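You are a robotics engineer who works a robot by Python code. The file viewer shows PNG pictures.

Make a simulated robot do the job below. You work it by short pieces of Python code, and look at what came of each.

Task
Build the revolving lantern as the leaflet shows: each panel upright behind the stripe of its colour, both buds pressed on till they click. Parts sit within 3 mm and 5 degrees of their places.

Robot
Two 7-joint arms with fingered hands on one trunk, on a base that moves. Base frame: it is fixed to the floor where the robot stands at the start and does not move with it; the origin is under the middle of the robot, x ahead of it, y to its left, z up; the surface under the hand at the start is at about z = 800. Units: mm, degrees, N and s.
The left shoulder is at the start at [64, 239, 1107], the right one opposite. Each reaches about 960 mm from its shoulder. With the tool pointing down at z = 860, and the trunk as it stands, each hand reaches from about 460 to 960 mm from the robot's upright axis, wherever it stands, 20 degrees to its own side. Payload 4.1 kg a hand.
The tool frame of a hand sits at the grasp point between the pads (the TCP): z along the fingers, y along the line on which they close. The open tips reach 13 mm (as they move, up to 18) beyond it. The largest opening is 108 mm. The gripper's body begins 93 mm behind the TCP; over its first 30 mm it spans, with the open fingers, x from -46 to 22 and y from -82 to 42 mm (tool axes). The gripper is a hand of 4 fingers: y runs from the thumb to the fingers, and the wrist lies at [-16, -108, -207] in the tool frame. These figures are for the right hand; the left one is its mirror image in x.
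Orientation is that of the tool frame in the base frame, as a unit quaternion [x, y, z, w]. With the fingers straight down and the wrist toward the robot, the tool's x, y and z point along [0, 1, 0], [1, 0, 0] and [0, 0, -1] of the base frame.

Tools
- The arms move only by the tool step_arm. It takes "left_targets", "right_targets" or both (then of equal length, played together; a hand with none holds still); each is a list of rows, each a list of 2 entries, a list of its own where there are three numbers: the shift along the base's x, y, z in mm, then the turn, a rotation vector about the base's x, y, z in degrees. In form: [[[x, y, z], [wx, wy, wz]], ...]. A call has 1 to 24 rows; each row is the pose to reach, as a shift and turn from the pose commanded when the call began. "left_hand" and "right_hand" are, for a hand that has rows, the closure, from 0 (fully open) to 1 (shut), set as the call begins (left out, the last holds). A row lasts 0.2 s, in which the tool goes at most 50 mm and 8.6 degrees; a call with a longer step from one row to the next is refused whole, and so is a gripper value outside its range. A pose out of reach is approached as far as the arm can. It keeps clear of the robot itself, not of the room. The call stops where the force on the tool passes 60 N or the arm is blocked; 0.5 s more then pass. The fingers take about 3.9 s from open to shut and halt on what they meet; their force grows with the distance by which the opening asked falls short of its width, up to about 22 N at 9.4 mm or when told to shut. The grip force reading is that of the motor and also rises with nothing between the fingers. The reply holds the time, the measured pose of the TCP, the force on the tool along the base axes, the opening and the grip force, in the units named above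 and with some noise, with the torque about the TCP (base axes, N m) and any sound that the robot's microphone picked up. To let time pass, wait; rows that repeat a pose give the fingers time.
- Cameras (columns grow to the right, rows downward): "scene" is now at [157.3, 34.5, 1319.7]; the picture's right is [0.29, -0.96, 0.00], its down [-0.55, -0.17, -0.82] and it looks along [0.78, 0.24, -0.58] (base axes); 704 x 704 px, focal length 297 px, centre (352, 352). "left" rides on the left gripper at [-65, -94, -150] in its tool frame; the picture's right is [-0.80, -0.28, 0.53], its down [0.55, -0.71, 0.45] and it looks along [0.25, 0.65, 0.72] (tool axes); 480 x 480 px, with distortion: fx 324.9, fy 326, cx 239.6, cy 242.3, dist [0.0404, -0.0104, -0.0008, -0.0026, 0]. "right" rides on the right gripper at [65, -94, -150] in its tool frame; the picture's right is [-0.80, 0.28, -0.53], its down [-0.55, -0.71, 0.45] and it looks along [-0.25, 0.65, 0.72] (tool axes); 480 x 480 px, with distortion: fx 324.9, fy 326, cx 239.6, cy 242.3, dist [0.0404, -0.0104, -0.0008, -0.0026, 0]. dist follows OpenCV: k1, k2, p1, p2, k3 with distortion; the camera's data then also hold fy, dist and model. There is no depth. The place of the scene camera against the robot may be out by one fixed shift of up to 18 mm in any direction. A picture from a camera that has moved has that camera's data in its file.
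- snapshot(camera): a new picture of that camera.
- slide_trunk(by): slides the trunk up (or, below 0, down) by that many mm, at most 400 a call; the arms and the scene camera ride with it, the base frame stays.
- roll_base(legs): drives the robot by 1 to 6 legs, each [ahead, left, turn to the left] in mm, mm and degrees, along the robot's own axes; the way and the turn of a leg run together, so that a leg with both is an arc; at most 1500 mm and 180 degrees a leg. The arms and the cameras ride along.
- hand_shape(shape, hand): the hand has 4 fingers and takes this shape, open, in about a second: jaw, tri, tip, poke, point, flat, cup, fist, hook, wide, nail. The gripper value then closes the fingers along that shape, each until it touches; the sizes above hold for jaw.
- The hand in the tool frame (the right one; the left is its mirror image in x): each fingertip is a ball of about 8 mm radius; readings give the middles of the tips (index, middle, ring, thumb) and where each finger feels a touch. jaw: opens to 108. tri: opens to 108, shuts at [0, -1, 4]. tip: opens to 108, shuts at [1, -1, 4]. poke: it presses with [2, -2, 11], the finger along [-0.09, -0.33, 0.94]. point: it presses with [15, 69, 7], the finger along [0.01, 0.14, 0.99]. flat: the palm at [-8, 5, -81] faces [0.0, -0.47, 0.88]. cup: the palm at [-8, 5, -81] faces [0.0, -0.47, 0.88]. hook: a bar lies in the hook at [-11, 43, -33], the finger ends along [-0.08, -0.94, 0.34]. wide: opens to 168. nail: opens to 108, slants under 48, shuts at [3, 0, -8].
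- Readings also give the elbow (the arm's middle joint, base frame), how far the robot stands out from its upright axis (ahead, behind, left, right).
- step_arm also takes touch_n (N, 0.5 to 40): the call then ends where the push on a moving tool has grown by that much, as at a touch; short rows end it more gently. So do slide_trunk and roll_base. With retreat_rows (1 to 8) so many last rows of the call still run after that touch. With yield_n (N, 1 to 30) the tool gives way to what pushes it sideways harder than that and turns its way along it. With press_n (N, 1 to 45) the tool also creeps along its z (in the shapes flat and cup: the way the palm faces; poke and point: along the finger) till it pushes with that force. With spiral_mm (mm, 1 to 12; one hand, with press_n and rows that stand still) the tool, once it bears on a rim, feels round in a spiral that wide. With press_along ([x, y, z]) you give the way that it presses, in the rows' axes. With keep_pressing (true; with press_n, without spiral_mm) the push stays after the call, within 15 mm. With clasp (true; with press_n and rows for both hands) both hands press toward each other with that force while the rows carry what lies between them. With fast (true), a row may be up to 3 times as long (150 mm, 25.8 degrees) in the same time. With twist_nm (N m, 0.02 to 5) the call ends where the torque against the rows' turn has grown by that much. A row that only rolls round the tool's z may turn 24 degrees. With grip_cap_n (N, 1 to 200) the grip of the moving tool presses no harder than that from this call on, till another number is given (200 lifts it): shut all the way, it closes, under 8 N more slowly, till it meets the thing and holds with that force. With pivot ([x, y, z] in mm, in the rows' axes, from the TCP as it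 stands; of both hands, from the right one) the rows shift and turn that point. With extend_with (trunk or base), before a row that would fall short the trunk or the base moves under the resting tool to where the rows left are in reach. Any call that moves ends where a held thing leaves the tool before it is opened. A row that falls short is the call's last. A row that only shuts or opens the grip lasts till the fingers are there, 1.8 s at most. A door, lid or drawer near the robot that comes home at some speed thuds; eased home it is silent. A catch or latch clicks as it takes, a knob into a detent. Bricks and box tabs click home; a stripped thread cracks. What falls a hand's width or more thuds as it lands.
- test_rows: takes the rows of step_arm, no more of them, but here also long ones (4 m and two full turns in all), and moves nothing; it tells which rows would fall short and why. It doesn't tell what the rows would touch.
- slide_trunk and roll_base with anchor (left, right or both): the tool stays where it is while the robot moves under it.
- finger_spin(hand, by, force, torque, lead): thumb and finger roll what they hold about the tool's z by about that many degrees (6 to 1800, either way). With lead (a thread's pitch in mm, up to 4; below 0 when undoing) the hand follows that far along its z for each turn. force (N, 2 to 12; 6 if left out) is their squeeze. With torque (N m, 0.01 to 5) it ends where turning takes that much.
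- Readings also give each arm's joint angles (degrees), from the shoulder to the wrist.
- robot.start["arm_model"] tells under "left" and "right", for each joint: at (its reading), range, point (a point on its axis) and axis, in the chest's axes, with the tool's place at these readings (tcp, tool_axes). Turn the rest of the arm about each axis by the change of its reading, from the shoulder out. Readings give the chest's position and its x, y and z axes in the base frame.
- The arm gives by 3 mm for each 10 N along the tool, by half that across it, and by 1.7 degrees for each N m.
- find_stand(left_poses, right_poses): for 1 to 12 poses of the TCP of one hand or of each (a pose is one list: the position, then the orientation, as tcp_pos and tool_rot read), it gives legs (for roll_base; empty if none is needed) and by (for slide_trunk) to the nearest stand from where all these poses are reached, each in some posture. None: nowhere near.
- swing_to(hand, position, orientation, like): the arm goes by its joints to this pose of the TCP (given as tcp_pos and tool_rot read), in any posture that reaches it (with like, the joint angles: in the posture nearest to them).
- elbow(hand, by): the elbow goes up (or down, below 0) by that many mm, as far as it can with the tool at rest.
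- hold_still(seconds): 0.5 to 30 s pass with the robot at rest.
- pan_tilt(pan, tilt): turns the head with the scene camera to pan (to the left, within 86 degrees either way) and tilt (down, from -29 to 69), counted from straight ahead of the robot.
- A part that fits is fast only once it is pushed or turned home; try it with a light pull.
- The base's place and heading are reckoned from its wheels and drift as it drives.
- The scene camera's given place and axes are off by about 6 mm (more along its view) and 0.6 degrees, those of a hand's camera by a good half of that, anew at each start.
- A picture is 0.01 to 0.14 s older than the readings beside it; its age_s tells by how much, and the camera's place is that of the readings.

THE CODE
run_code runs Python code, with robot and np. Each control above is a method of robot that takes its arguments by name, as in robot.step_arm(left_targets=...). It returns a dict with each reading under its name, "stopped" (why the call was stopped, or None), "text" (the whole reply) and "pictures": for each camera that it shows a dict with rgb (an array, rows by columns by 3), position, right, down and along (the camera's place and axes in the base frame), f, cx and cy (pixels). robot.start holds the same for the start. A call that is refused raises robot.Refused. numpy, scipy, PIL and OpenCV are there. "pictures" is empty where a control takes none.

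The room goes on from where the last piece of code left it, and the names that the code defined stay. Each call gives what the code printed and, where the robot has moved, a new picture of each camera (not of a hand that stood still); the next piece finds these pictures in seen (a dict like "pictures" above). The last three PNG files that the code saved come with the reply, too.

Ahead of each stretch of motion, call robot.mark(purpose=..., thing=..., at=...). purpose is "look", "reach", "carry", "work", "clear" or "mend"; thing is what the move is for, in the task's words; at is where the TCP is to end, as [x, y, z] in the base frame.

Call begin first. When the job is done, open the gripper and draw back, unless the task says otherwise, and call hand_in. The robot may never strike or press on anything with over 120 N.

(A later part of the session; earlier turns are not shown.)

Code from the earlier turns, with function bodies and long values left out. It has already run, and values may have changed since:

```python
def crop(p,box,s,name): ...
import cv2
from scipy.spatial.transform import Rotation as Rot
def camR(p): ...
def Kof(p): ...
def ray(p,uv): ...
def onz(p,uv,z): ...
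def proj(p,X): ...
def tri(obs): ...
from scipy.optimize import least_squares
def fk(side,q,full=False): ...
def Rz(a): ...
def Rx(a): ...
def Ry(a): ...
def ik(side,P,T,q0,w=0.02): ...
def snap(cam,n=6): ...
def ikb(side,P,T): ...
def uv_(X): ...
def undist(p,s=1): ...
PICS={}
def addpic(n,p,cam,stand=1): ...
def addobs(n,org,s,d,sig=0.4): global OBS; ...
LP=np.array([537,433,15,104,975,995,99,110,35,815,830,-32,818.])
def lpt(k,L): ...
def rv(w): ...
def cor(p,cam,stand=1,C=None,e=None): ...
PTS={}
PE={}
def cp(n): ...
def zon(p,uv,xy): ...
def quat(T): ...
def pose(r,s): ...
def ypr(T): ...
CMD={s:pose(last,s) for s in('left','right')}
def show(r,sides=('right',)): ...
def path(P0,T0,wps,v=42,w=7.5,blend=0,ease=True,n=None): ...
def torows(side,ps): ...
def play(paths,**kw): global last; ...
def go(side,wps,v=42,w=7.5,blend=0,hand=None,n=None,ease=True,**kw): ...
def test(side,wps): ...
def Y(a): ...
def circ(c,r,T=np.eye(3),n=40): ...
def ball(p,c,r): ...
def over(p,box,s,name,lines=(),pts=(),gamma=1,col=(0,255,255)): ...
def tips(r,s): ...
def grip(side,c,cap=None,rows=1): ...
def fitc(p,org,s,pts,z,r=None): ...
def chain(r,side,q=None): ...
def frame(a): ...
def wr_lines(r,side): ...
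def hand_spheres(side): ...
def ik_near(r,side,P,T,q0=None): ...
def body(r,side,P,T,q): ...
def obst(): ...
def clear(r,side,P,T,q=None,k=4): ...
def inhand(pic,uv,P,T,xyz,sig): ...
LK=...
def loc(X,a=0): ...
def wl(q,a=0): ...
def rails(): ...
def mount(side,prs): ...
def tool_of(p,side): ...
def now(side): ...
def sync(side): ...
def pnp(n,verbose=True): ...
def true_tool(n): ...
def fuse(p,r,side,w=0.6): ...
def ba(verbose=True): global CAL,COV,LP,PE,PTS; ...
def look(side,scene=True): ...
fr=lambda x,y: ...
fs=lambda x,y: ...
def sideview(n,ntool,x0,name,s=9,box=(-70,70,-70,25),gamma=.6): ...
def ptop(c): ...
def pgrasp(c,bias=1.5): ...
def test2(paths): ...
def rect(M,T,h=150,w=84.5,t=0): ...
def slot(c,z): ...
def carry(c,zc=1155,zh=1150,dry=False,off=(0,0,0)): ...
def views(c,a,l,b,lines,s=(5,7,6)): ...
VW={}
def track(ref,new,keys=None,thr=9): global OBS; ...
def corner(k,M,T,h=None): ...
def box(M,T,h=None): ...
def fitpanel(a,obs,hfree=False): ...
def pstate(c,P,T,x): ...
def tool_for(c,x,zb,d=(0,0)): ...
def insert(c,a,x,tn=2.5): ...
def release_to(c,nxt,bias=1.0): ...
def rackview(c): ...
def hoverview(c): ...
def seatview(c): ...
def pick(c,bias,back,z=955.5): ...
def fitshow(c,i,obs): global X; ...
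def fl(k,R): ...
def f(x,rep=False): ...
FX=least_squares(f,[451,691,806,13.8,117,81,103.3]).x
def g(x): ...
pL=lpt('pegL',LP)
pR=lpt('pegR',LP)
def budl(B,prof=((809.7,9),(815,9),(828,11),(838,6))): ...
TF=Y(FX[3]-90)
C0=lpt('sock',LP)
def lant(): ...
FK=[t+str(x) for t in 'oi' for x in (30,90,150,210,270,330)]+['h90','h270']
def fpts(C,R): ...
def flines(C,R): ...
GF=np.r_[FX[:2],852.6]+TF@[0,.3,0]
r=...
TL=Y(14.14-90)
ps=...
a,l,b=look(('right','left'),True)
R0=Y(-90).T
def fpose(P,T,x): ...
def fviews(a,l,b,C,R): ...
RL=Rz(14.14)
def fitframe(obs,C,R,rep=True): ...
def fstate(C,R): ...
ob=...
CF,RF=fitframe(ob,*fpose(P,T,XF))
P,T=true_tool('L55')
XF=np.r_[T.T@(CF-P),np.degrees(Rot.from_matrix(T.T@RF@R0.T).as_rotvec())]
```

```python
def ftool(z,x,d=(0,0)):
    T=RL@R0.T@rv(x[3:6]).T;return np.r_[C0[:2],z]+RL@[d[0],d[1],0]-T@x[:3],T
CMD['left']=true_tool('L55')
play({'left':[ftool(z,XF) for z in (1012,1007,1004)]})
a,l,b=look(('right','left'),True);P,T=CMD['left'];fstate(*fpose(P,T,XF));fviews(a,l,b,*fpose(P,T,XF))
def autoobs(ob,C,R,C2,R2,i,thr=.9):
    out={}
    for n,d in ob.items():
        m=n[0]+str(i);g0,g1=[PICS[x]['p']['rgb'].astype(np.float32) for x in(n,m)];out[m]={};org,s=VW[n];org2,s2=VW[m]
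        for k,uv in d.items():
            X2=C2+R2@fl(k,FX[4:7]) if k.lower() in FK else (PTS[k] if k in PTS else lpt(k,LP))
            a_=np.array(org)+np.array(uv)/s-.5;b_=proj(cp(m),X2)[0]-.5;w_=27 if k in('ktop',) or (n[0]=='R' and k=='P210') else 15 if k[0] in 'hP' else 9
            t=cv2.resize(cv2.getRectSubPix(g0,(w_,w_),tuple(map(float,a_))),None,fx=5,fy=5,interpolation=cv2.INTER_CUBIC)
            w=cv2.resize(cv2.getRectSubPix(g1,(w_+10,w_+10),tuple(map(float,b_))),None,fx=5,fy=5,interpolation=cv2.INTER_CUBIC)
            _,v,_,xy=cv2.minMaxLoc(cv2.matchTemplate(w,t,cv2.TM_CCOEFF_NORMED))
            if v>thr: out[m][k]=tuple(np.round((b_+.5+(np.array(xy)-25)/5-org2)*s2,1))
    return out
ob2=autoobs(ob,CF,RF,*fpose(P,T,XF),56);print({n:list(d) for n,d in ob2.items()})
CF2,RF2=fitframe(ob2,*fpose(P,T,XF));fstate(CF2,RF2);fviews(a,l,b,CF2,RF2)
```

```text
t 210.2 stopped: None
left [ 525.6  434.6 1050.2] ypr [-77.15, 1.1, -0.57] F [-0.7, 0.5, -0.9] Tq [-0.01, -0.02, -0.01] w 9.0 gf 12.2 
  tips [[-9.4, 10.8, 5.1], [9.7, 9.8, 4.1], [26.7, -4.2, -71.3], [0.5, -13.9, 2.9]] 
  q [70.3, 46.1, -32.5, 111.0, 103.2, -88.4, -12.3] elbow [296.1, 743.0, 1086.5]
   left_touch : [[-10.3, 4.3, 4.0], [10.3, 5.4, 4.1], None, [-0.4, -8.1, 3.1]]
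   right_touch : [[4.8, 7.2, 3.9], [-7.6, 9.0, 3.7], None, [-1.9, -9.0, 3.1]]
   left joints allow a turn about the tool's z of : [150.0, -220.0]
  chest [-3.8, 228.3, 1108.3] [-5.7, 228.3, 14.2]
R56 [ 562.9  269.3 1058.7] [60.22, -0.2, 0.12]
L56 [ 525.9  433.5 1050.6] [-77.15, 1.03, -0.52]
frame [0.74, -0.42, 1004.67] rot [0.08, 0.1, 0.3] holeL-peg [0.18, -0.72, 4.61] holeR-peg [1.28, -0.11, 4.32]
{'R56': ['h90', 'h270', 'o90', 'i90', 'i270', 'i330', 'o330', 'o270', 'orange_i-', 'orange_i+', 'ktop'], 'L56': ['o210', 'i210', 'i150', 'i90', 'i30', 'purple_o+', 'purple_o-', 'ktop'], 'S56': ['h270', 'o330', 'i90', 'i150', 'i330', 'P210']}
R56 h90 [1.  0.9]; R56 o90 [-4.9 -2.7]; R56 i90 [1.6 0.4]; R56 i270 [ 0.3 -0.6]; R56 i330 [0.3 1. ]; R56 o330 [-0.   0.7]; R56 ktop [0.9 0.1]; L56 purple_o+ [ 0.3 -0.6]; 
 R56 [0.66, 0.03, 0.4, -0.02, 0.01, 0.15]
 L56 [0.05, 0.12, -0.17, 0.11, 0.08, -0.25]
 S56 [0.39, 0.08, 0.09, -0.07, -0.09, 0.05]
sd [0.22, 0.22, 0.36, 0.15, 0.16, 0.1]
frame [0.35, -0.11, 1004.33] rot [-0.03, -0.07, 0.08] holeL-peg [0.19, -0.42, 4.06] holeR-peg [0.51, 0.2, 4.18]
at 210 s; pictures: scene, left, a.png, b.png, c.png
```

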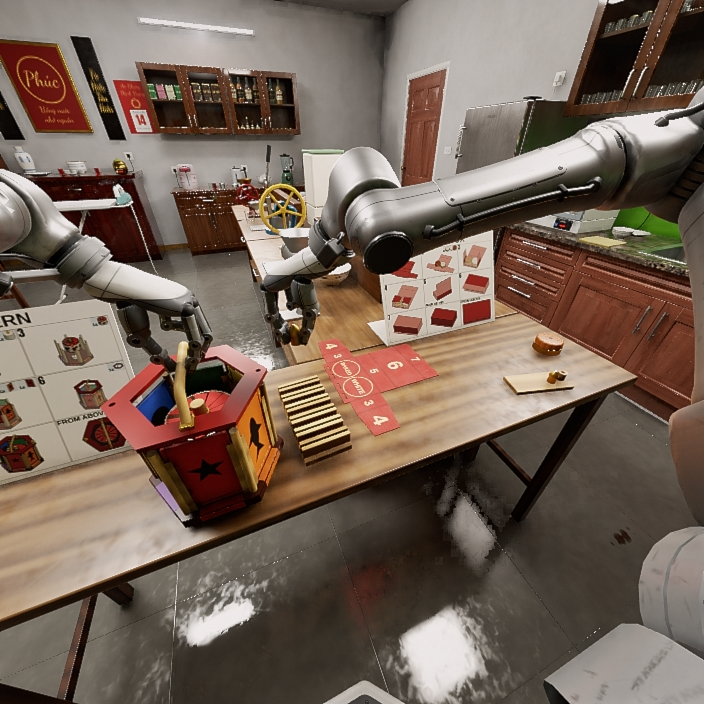

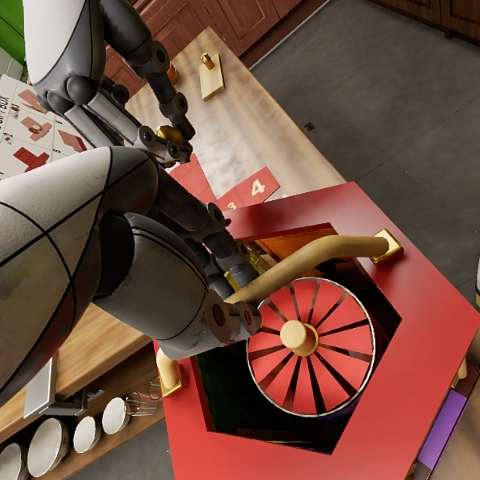

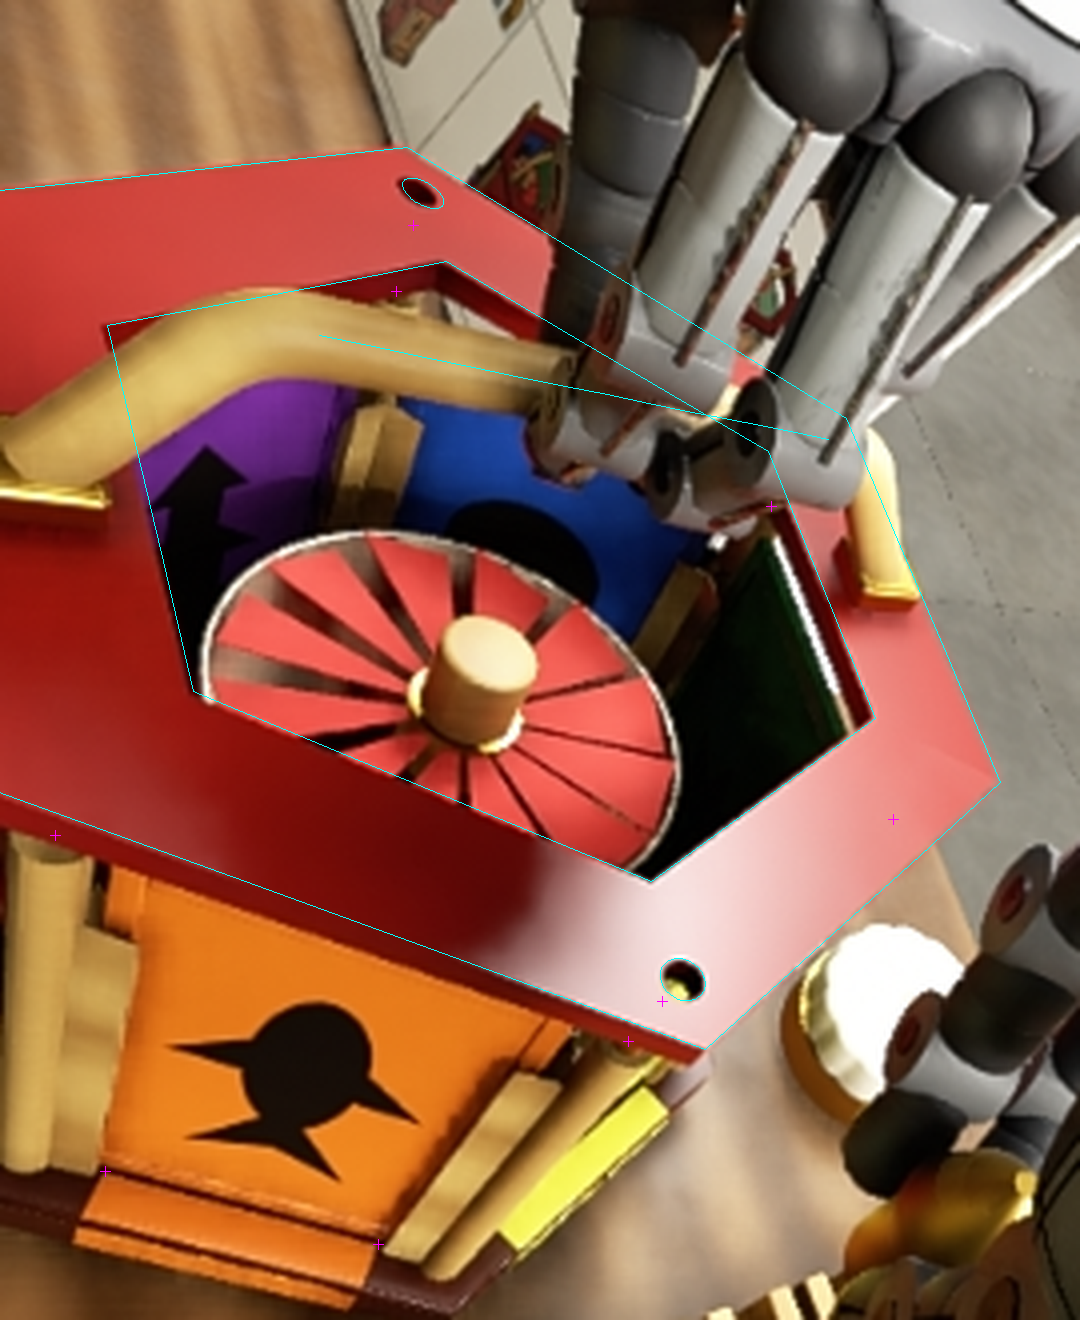

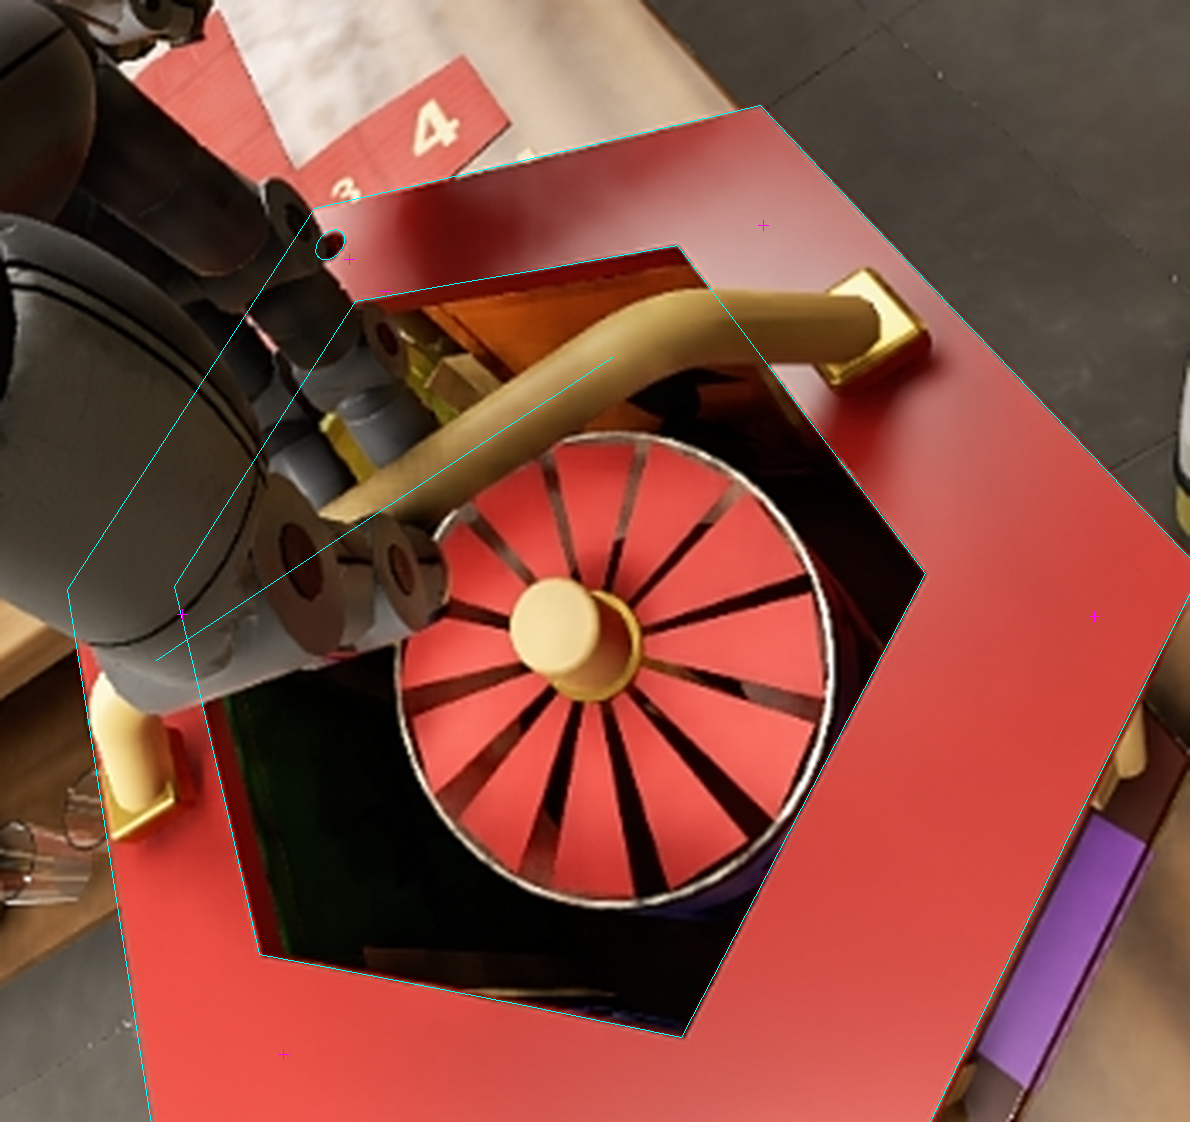

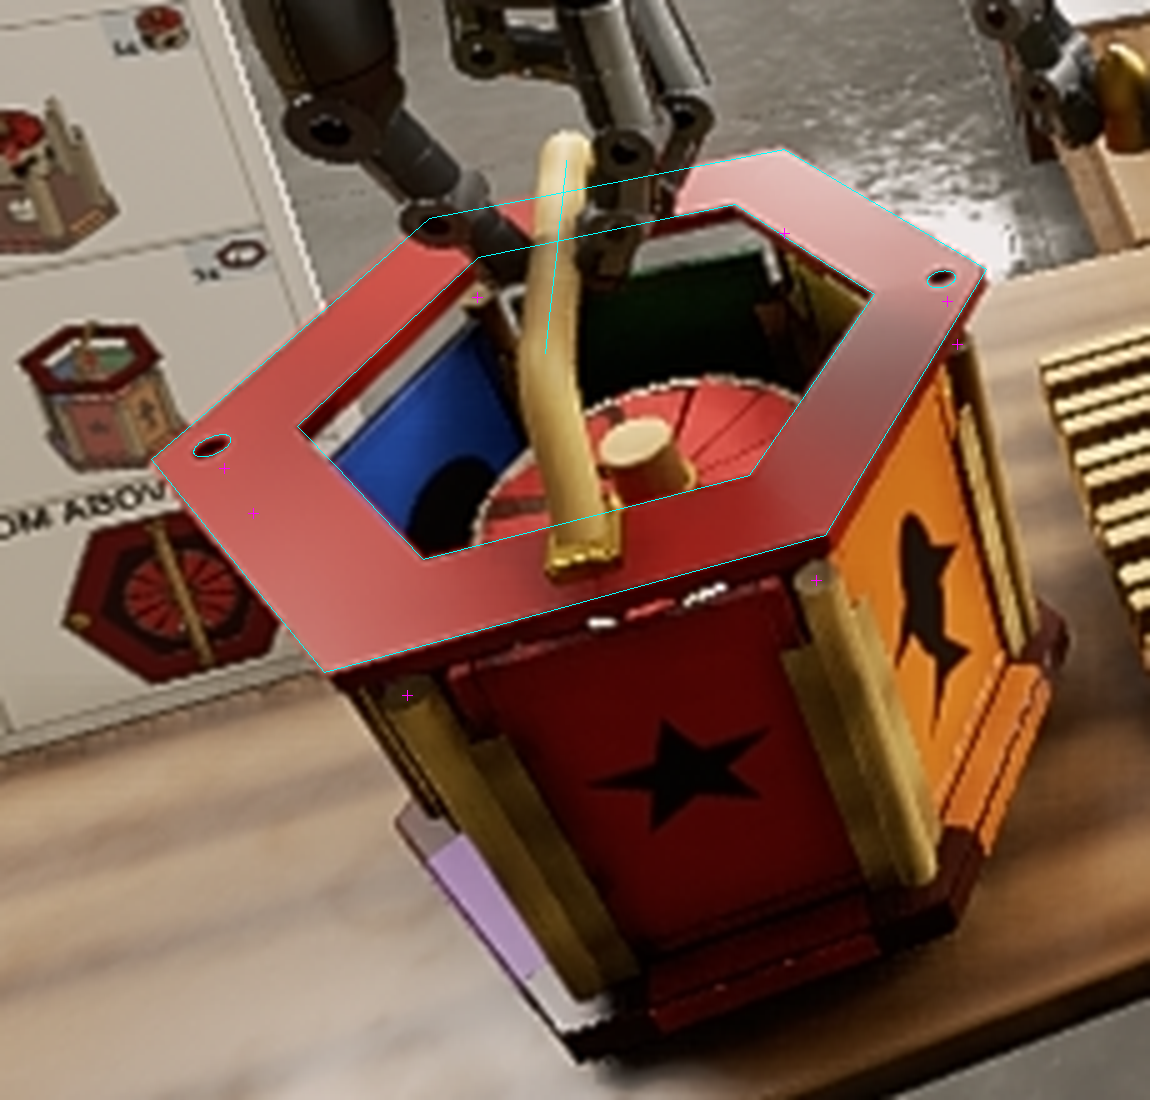

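```python
ob2['R56'].pop('o90')
CF2,RF2=fitframe(ob2,CF2,RF2);fstate(CF2,RF2)
P,T=true_tool('L56');XF=np.r_[T.T@(CF2-P),np.degrees(Rot.from_matrix(T.T@RF2@R0.T).as_rotvec())];CMD['left']=(P,T)
if np.abs((CF2-C0)[:2]).max()<1:
    play({'left':[ftool(z,XF) for z in (1002.5,1001,999.5,998,996,993,990,987,985,983.5,982.3,981.2,980.2,979.2,978.2)]},touch_n=2.5)
    a,l,b=look(('right','left'),True);P,T=CMD['left'];fstate(*fpose(P,T,XF));fviews(a,l,b,np.r_[C0[:2],981.3],RL)
```

```text
R56 i330 [-0.   0.6]; 
 R56 [0.43, 0.59, 0.3, -0.06, 0.04, -0.05]
 L56 [-0.34, -0.17, -0.22, 0.14, 0.04, -0.15]
 S56 [0.46, 0.01, 0.01, -0.07, -0.09, 0.08]
sd [0.22, 0.22, 0.36, 0.16, 0.16, 0.1]
frame [0.21, -0.09, 1004.28] rot [0.12, -0.07, 0.26] holeL-peg [-0.25, -0.39, 4.29] holeR-peg [0.69, 0.23, 3.85]
t 213.1 stopped: stopped in row 12 (left hand): the force on the tool changed by as much as was asked; the commanded pose now lies on the row's line, as far along as the tool got
left [ 525.4  435.  1030.5] ypr [-77.6, 0.54, -0.75] F [-1.2, -0.7, 0.4] Tq [-0.01, -0.03, -0.06] w 9.8 gf 12.1 
  tips [[-9.4, 10.8, 5.1], [9.7, 9.8, 4.1], [26.7, -4.2, -71.3], [0.5, -13.9, 2.9]] 
  q [68.1, 45.9, -33.0, 111.5, 102.1, -87.3, -13.7] elbow [292.3, 743.7, 1073.0]
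   left_touch : [[-9.0, 5.0, 4.5], [9.8, 4.8, 4.5], None, [0.2, -8.2, 3.3]]
   right_touch : [[5.2, 6.9, 4.2], [-8.1, 9.0, 2.9], None, [-1.5, -9.1, 3.1]]
   left joints allow a turn about the tool's z of : [160.0, -220.0]
   stopped in row 12 (left hand) : the force on the tool changed by as much as was asked; the commanded pose now lies on the row's line, as far along as the tool got
  chest [-4.1, 228.3, 1108.2] [-5.7, 228.3, 14.2]
R57 [ 562.9  269.2 1058.6] [60.22, -0.2, 0.12]
L57 [ 525.8  434.  1030.9] [-77.62, 0.56, -0.69]
frame [0.78, -0.2, 985.03] rot [-0.49, 0.12, -0.06] holeL-peg [0.87, -0.55, -16.06] holeR-peg [0.67, 0.07, -14.31]
at 213 s; pictures: scene, left, a.png, b.png, c.png
```

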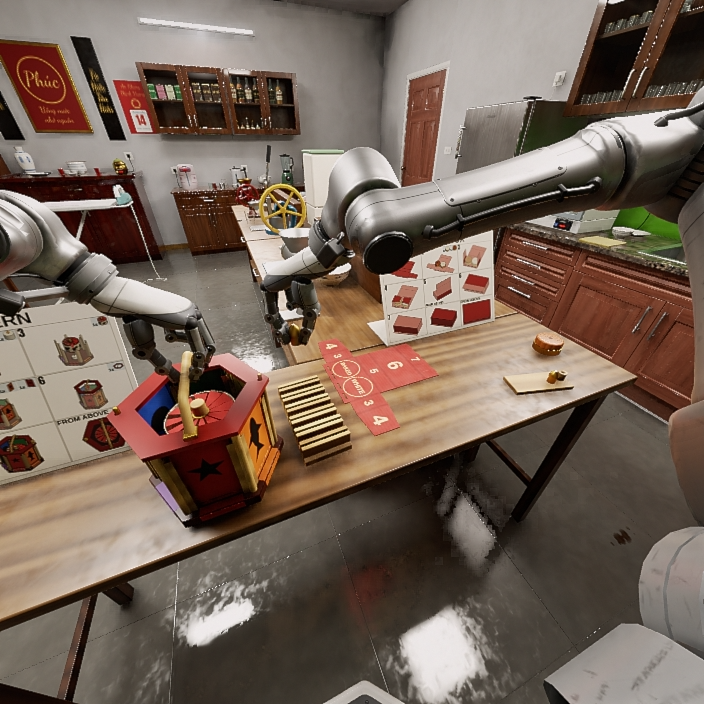

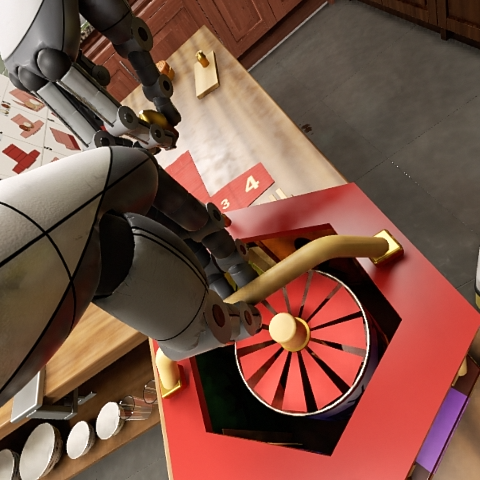

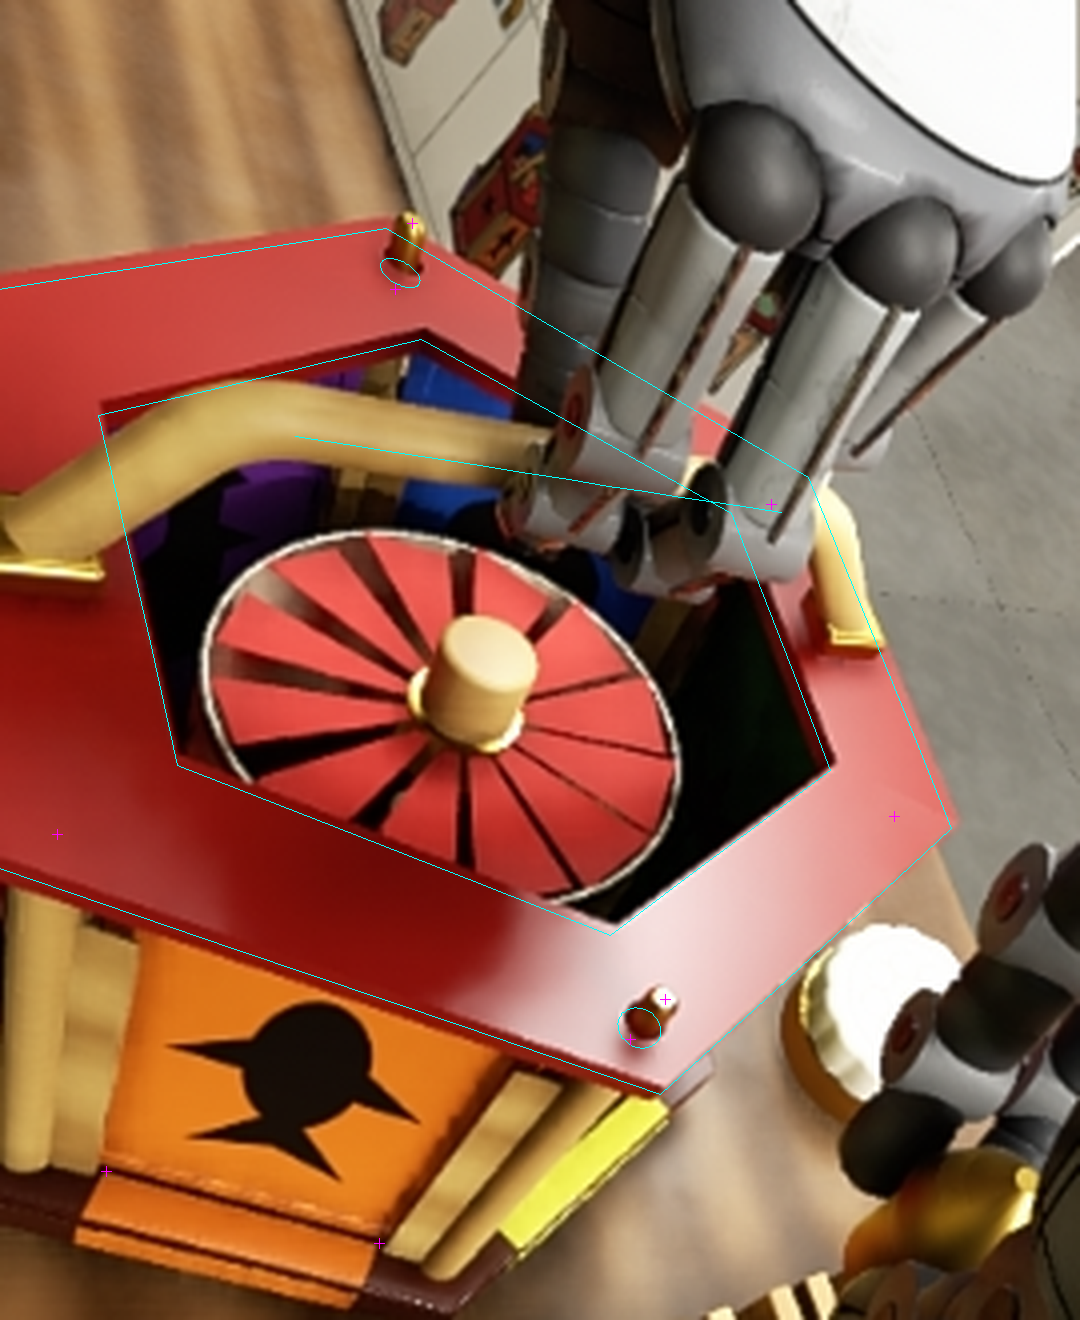

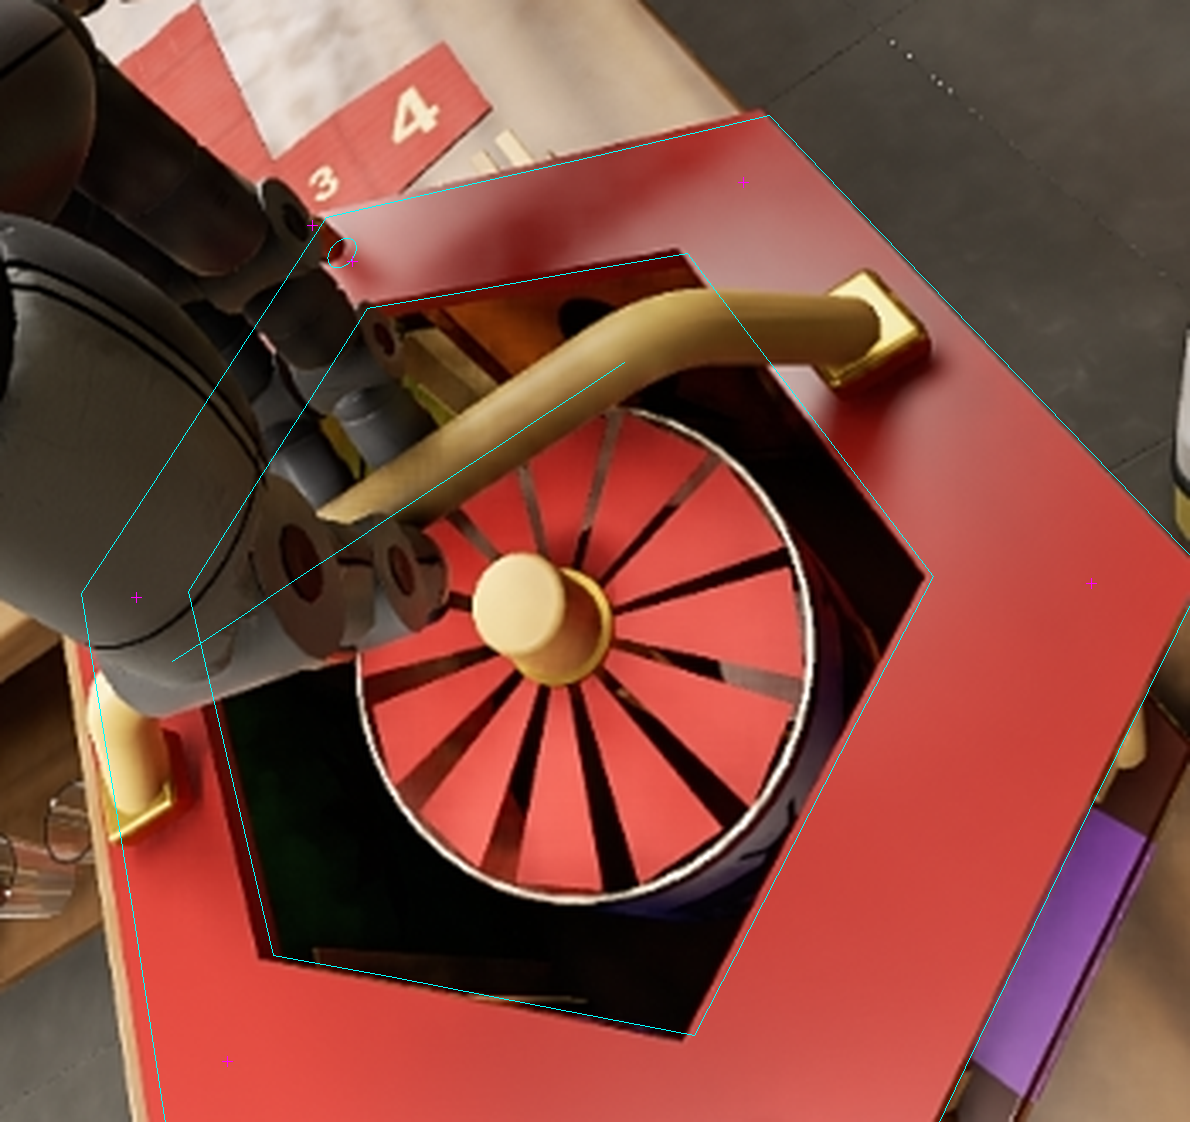

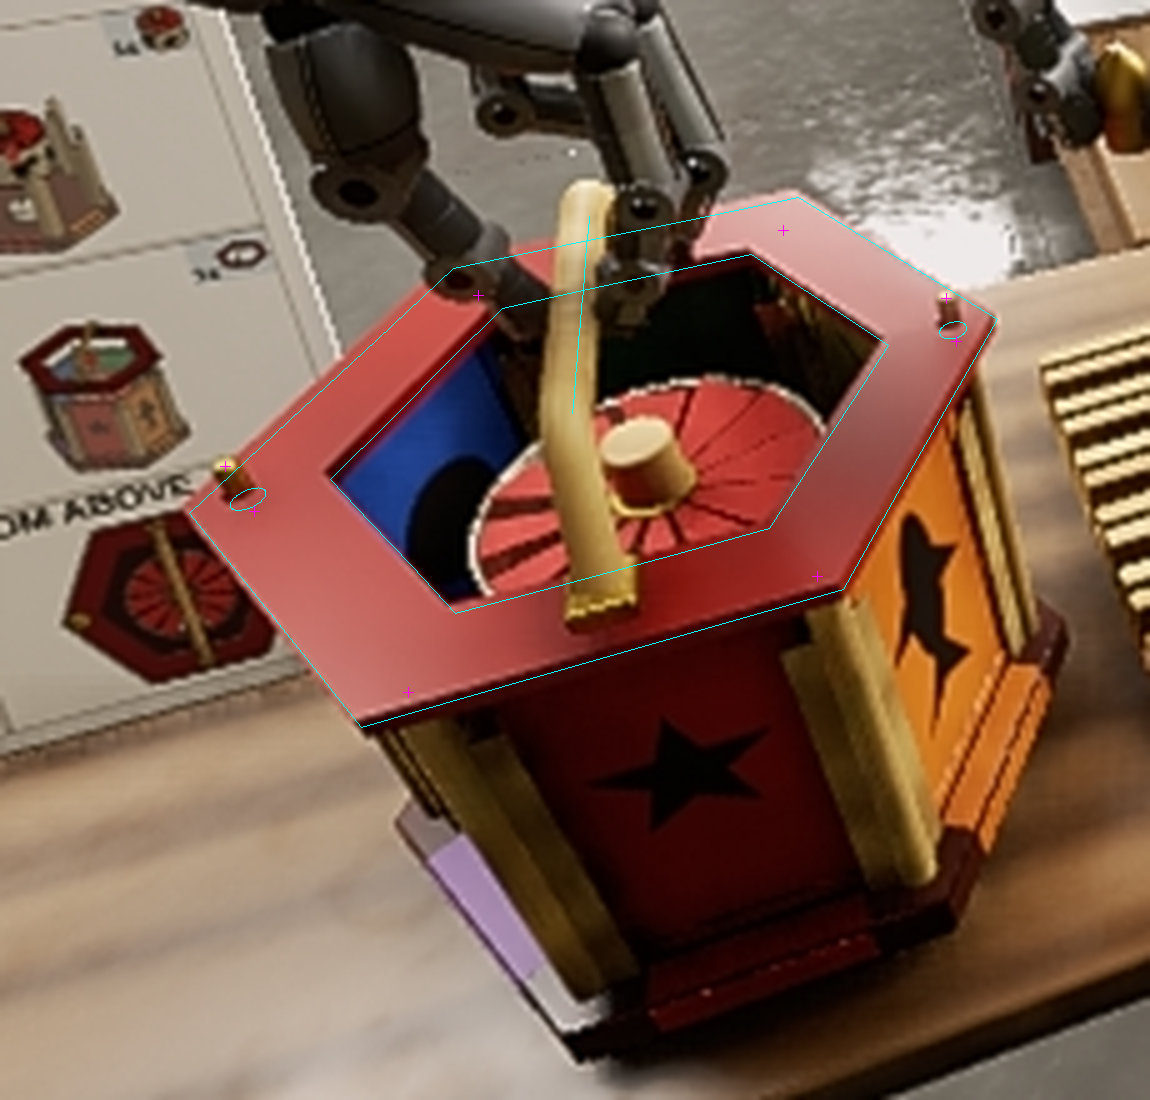

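```python
ob3={'R57':{'h90':(404,259),'h270':(646,1020),'o90':(389,214),'i90':(424,327),'i150':(99,403),'i210':(178,757),'i270':(616,926),'i330':(836,763),'o330':(960,821),'o270':(668,1088),'pegL':(410,224),'pegR':(664,999),'orange_i-':(104,1172),'orange_i+':(380,1243),'ktop':(488,656)},
'L57':{'o210':(762,108),'i210':(679,247),'i150':(927,576),'i90':(682,1041),'i30':(258,958),'purple_o+':(1146,838),'purple_o-':(1020,1095),'ktop':(519,604)},
'S57':{'o90':(185,503),'o150':(356,718),'o210':(840,582),'o270':(997,313),'o330':(796,190),'i90':(326,471),'i150':(451,606),'i210':(768,522),'i270':(886,338),'pegL':(225,467),'ktop':(636,441)}}
CF3,RF3=fitframe(ob3,*fpose(P,T,XF));fstate(CF3,RF3)
def edge(C,R,k,ts=(0,5,8)): return [C+R@(fl(k,FX[4:7])-[0,0,t]) for t in ts]
def zoomat(n,X_,w,s,file,**kw):
    q=np.round(proj(cp(n),X_)[0]).astype(int);bx=(q[0]-w,q[1]-w,q[0]+w,q[1]+w);over(cp(n),bx,s,file,**kw);return (int(bx[0]),int(bx[1])),s
print(zoomat('R55',edge(CF,RF,'i90')[0],25,18,'a.png',pts=edge(CF,RF,'i90'),gamma=.7))
print(zoomat('R56',edge(CF2,RF2,'i90')[0],25,18,'b.png',pts=edge(CF2,RF2,'i90'),gamma=.7))
print(zoomat('L53',edge(FX[:3],Rz(FX[3]),'i210')[0],25,18,'c.png',pts=edge(FX[:3],Rz(FX[3]),'i210'),gamma=.6))
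```

```text
R57 [0.43, 0.53, -0.14, -0.02, 0.03, -0.05]
 L57 [0.02, -0.51, -0.46, 0.17, 0.14, 0.11]
 S57 [0.31, 0.32, -0.16, 0.01, 0.01, 0.02]
sd [0.16, 0.18, 0.28, 0.12, 0.14, 0.08]
frame [0.62, 0.53, 984.41] rot [0.17, -0.13, 0.04] holeL-peg [0.55, 0.24, -15.5] holeR-peg [0.71, 0.85, -16.11]
((87, 25), 18)
((85, 40), 18)
((318, 214), 18)
at 213 s; pictures: a.png, b.png, c.png
```

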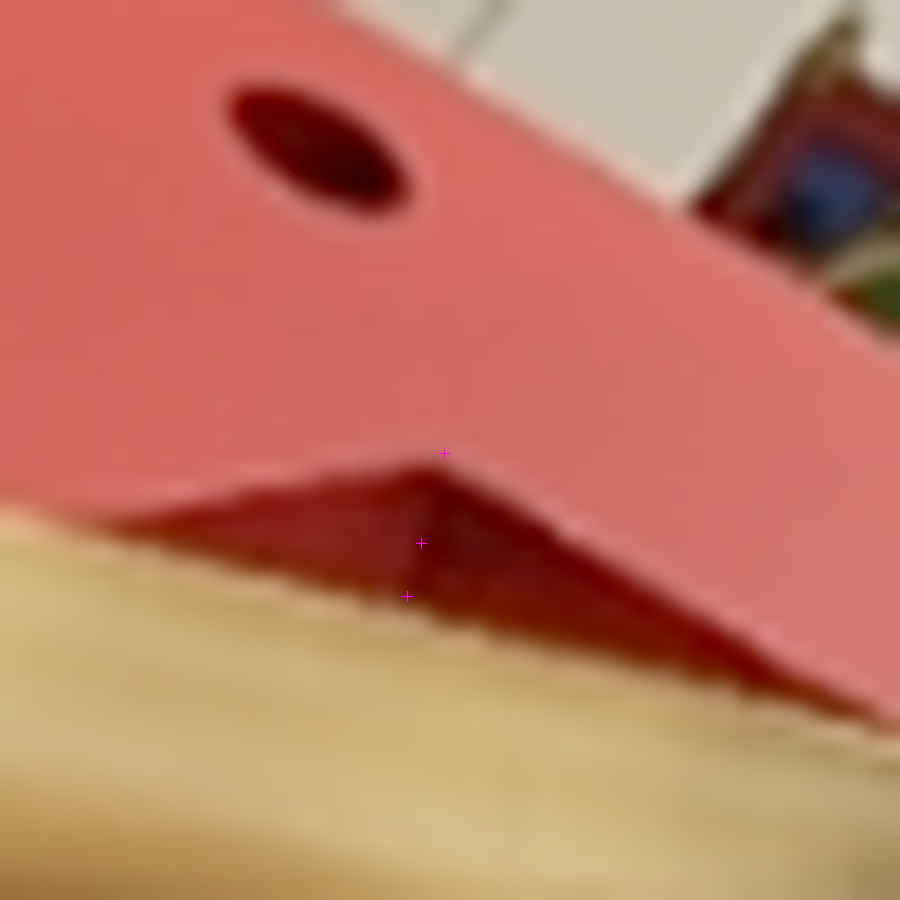

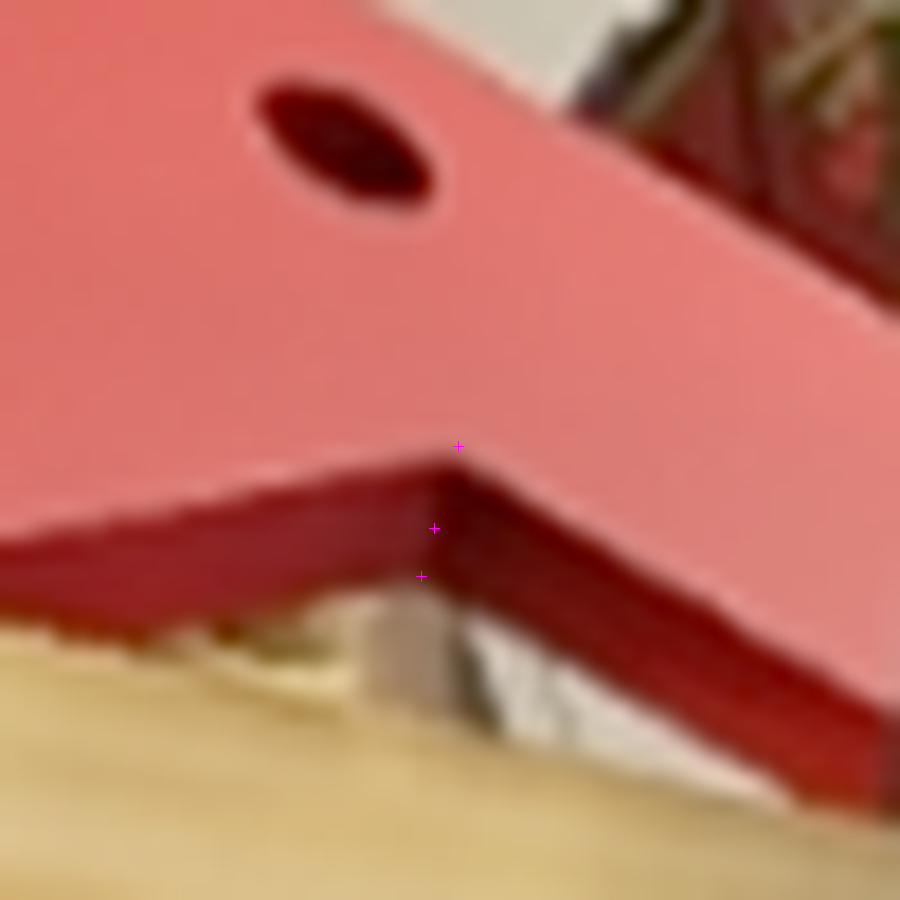

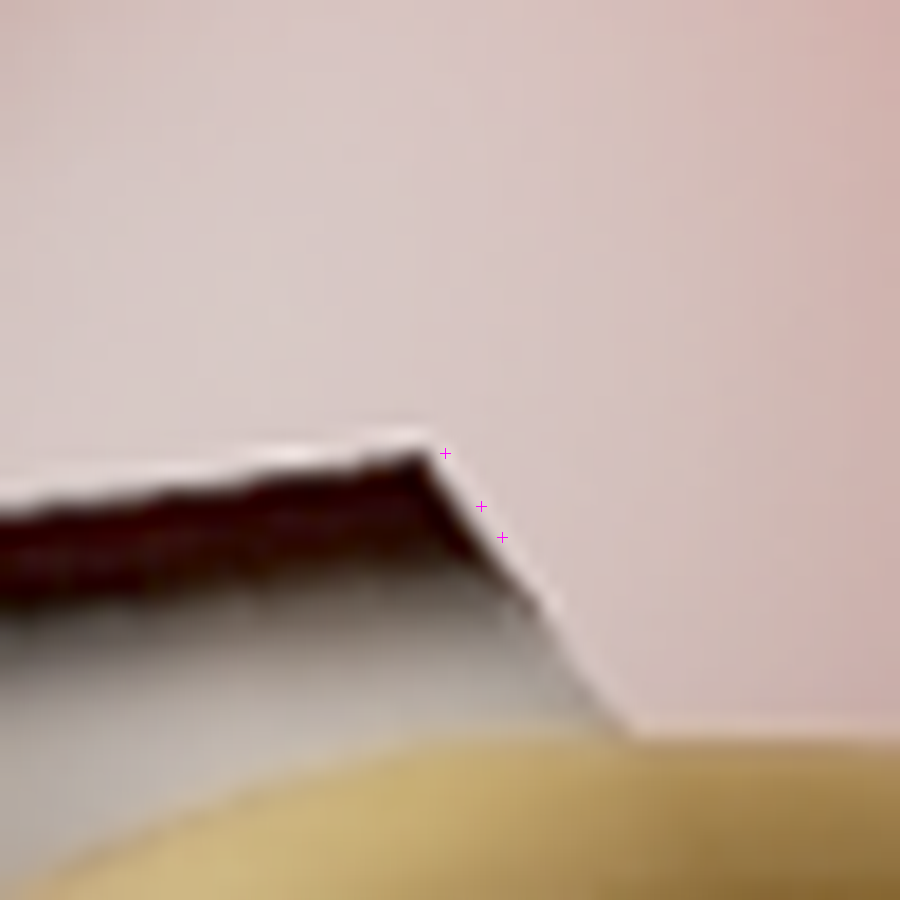

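```python
FT=8
CMD['left']=true_tool('L57');P,T=CMD['left'];WL=(np.array([458,708,1085.]),Y(-62))
test('left',[(np.r_[P[:2],1082],T),WL])
robot.mark(purpose="clear",thing="the top frame",at=WL[0].tolist())
grip('left',0.76)
play({'left':[(P+[0,0,9],T)]+path(P+[0,0,9],T,[(np.r_[P[:2],1082],T),WL],38,7.5,12)})
a,l,b=look(('right','left'),True);P,T=CMD['right']
BP=((0,9.5),(13,9.5),(20,11.3),(28,9),(36.5,2.2))
XB=np.r_[-2,1,17,0,0]
def bpose(P,T,x): return P+T@x[:3],T@rv(np.r_[x[3:5],0])@np.diag([1,-1,-1.])
def blines(B,R,pr=BP): return [np.array([B+R@[r*np.cos(t),r*np.sin(t),h] for t in np.linspace(0,2*np.pi,40)]) for h,r in pr]
def bviews(a,l,b,B,R,peg=None):
    L=blines(B,R)+([circ(peg,2.3),circ(np.r_[peg[:2],984.3],4.5)] if peg is not None else [])
    M=B+[0,0,8];VW[a]=zoomat(a,M,55,9,'a.png',lines=L,gamma=.75);VW[l]=zoomat(l,M,36,14,'b.png',lines=L,gamma=.7);VW[b]=zoomat(b,M,28,18,'c.png',lines=L,gamma=.7);print({n:VW[n] for n in(a,l,b)})
bviews(a,l,b,*bpose(P,T,XB))
```

```text
every row is in reach
left fingertips at the last pose, as now bent (base frame): [[454.0, 694.0, 1082.0], [470.0, 704.0, 1082.0], [478.0, 725.0, 1157.0], [450.0, 721.0, 1083.0]]
t 214.8 stopped: None
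left [ 525.5  435.1 1030.6] ypr [-77.6, 0.54, -0.75] F [-0.1, 0.0, 0.9] Tq [0.01, 0.0, -0.02] w 26.8 gf 0.0 
  tips [[-9.6, 21.2, 3.3], [9.6, 20.1, 4.2], [27.2, -7.9, -60.1], [0.5, -21.8, 3.4]] 
  q [68.1, 45.9, -33.0, 111.5, 102.1, -87.3, -13.7] elbow [292.3, 743.7, 1073.0]
   left_mean force : [0.01, -0.02, 0.07]
   right_mean force : [-0.1, -0.15, 0.2]
   right_touch : [[5.5, 6.1, 3.9], [-7.2, 8.5, 4.4], None, [-1.4, -9.0, 3.4]]
   left joints allow a turn about the tool's z of : [160.0, -220.0]
  chest [-4.0, 228.3, 1108.3] [-5.7, 228.3, 14.2]
t 218.3 stopped: None
left [ 456.7  709.9 1085.9] ypr [-61.98, 0.06, 0.25] F [-0.1, -0.5, 0.4] Tq [-0.02, -0.03, 0.0] w 26.9 gf 0.1 
  tips [[-9.6, 21.2, 3.3], [9.6, 20.1, 4.2], [27.2, -7.9, -60.1], [0.5, -21.8, 3.4]] 
  q [54.0, 73.3, -13.4, 102.9, 115.5, -95.5, -28.3] elbow [125.5, 846.7, 1110.3]
   right_touch : [[4.3, 7.4, 4.4], [-8.1, 9.6, 3.2], None, [-1.9, -9.4, 3.0]]
   left joints allow a turn about the tool's z of : [140.0, -220.0]
  chest [-5.2, 228.8, 1109.6] [-5.7, 228.3, 14.2]
R58 [ 563.2  270.2 1058.6] [60.24, -0.16, 0.11]
L58 [ 457.7  709.  1085.6] [-62.03, 0.07, 0.24]
{'R58': ((175, 257), 9), 'L58': ((189, -19), 14), 'S58': ((268, 311), 18)}
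at 218 s; pictures: scene, left, a.png, b.png, c.png
```

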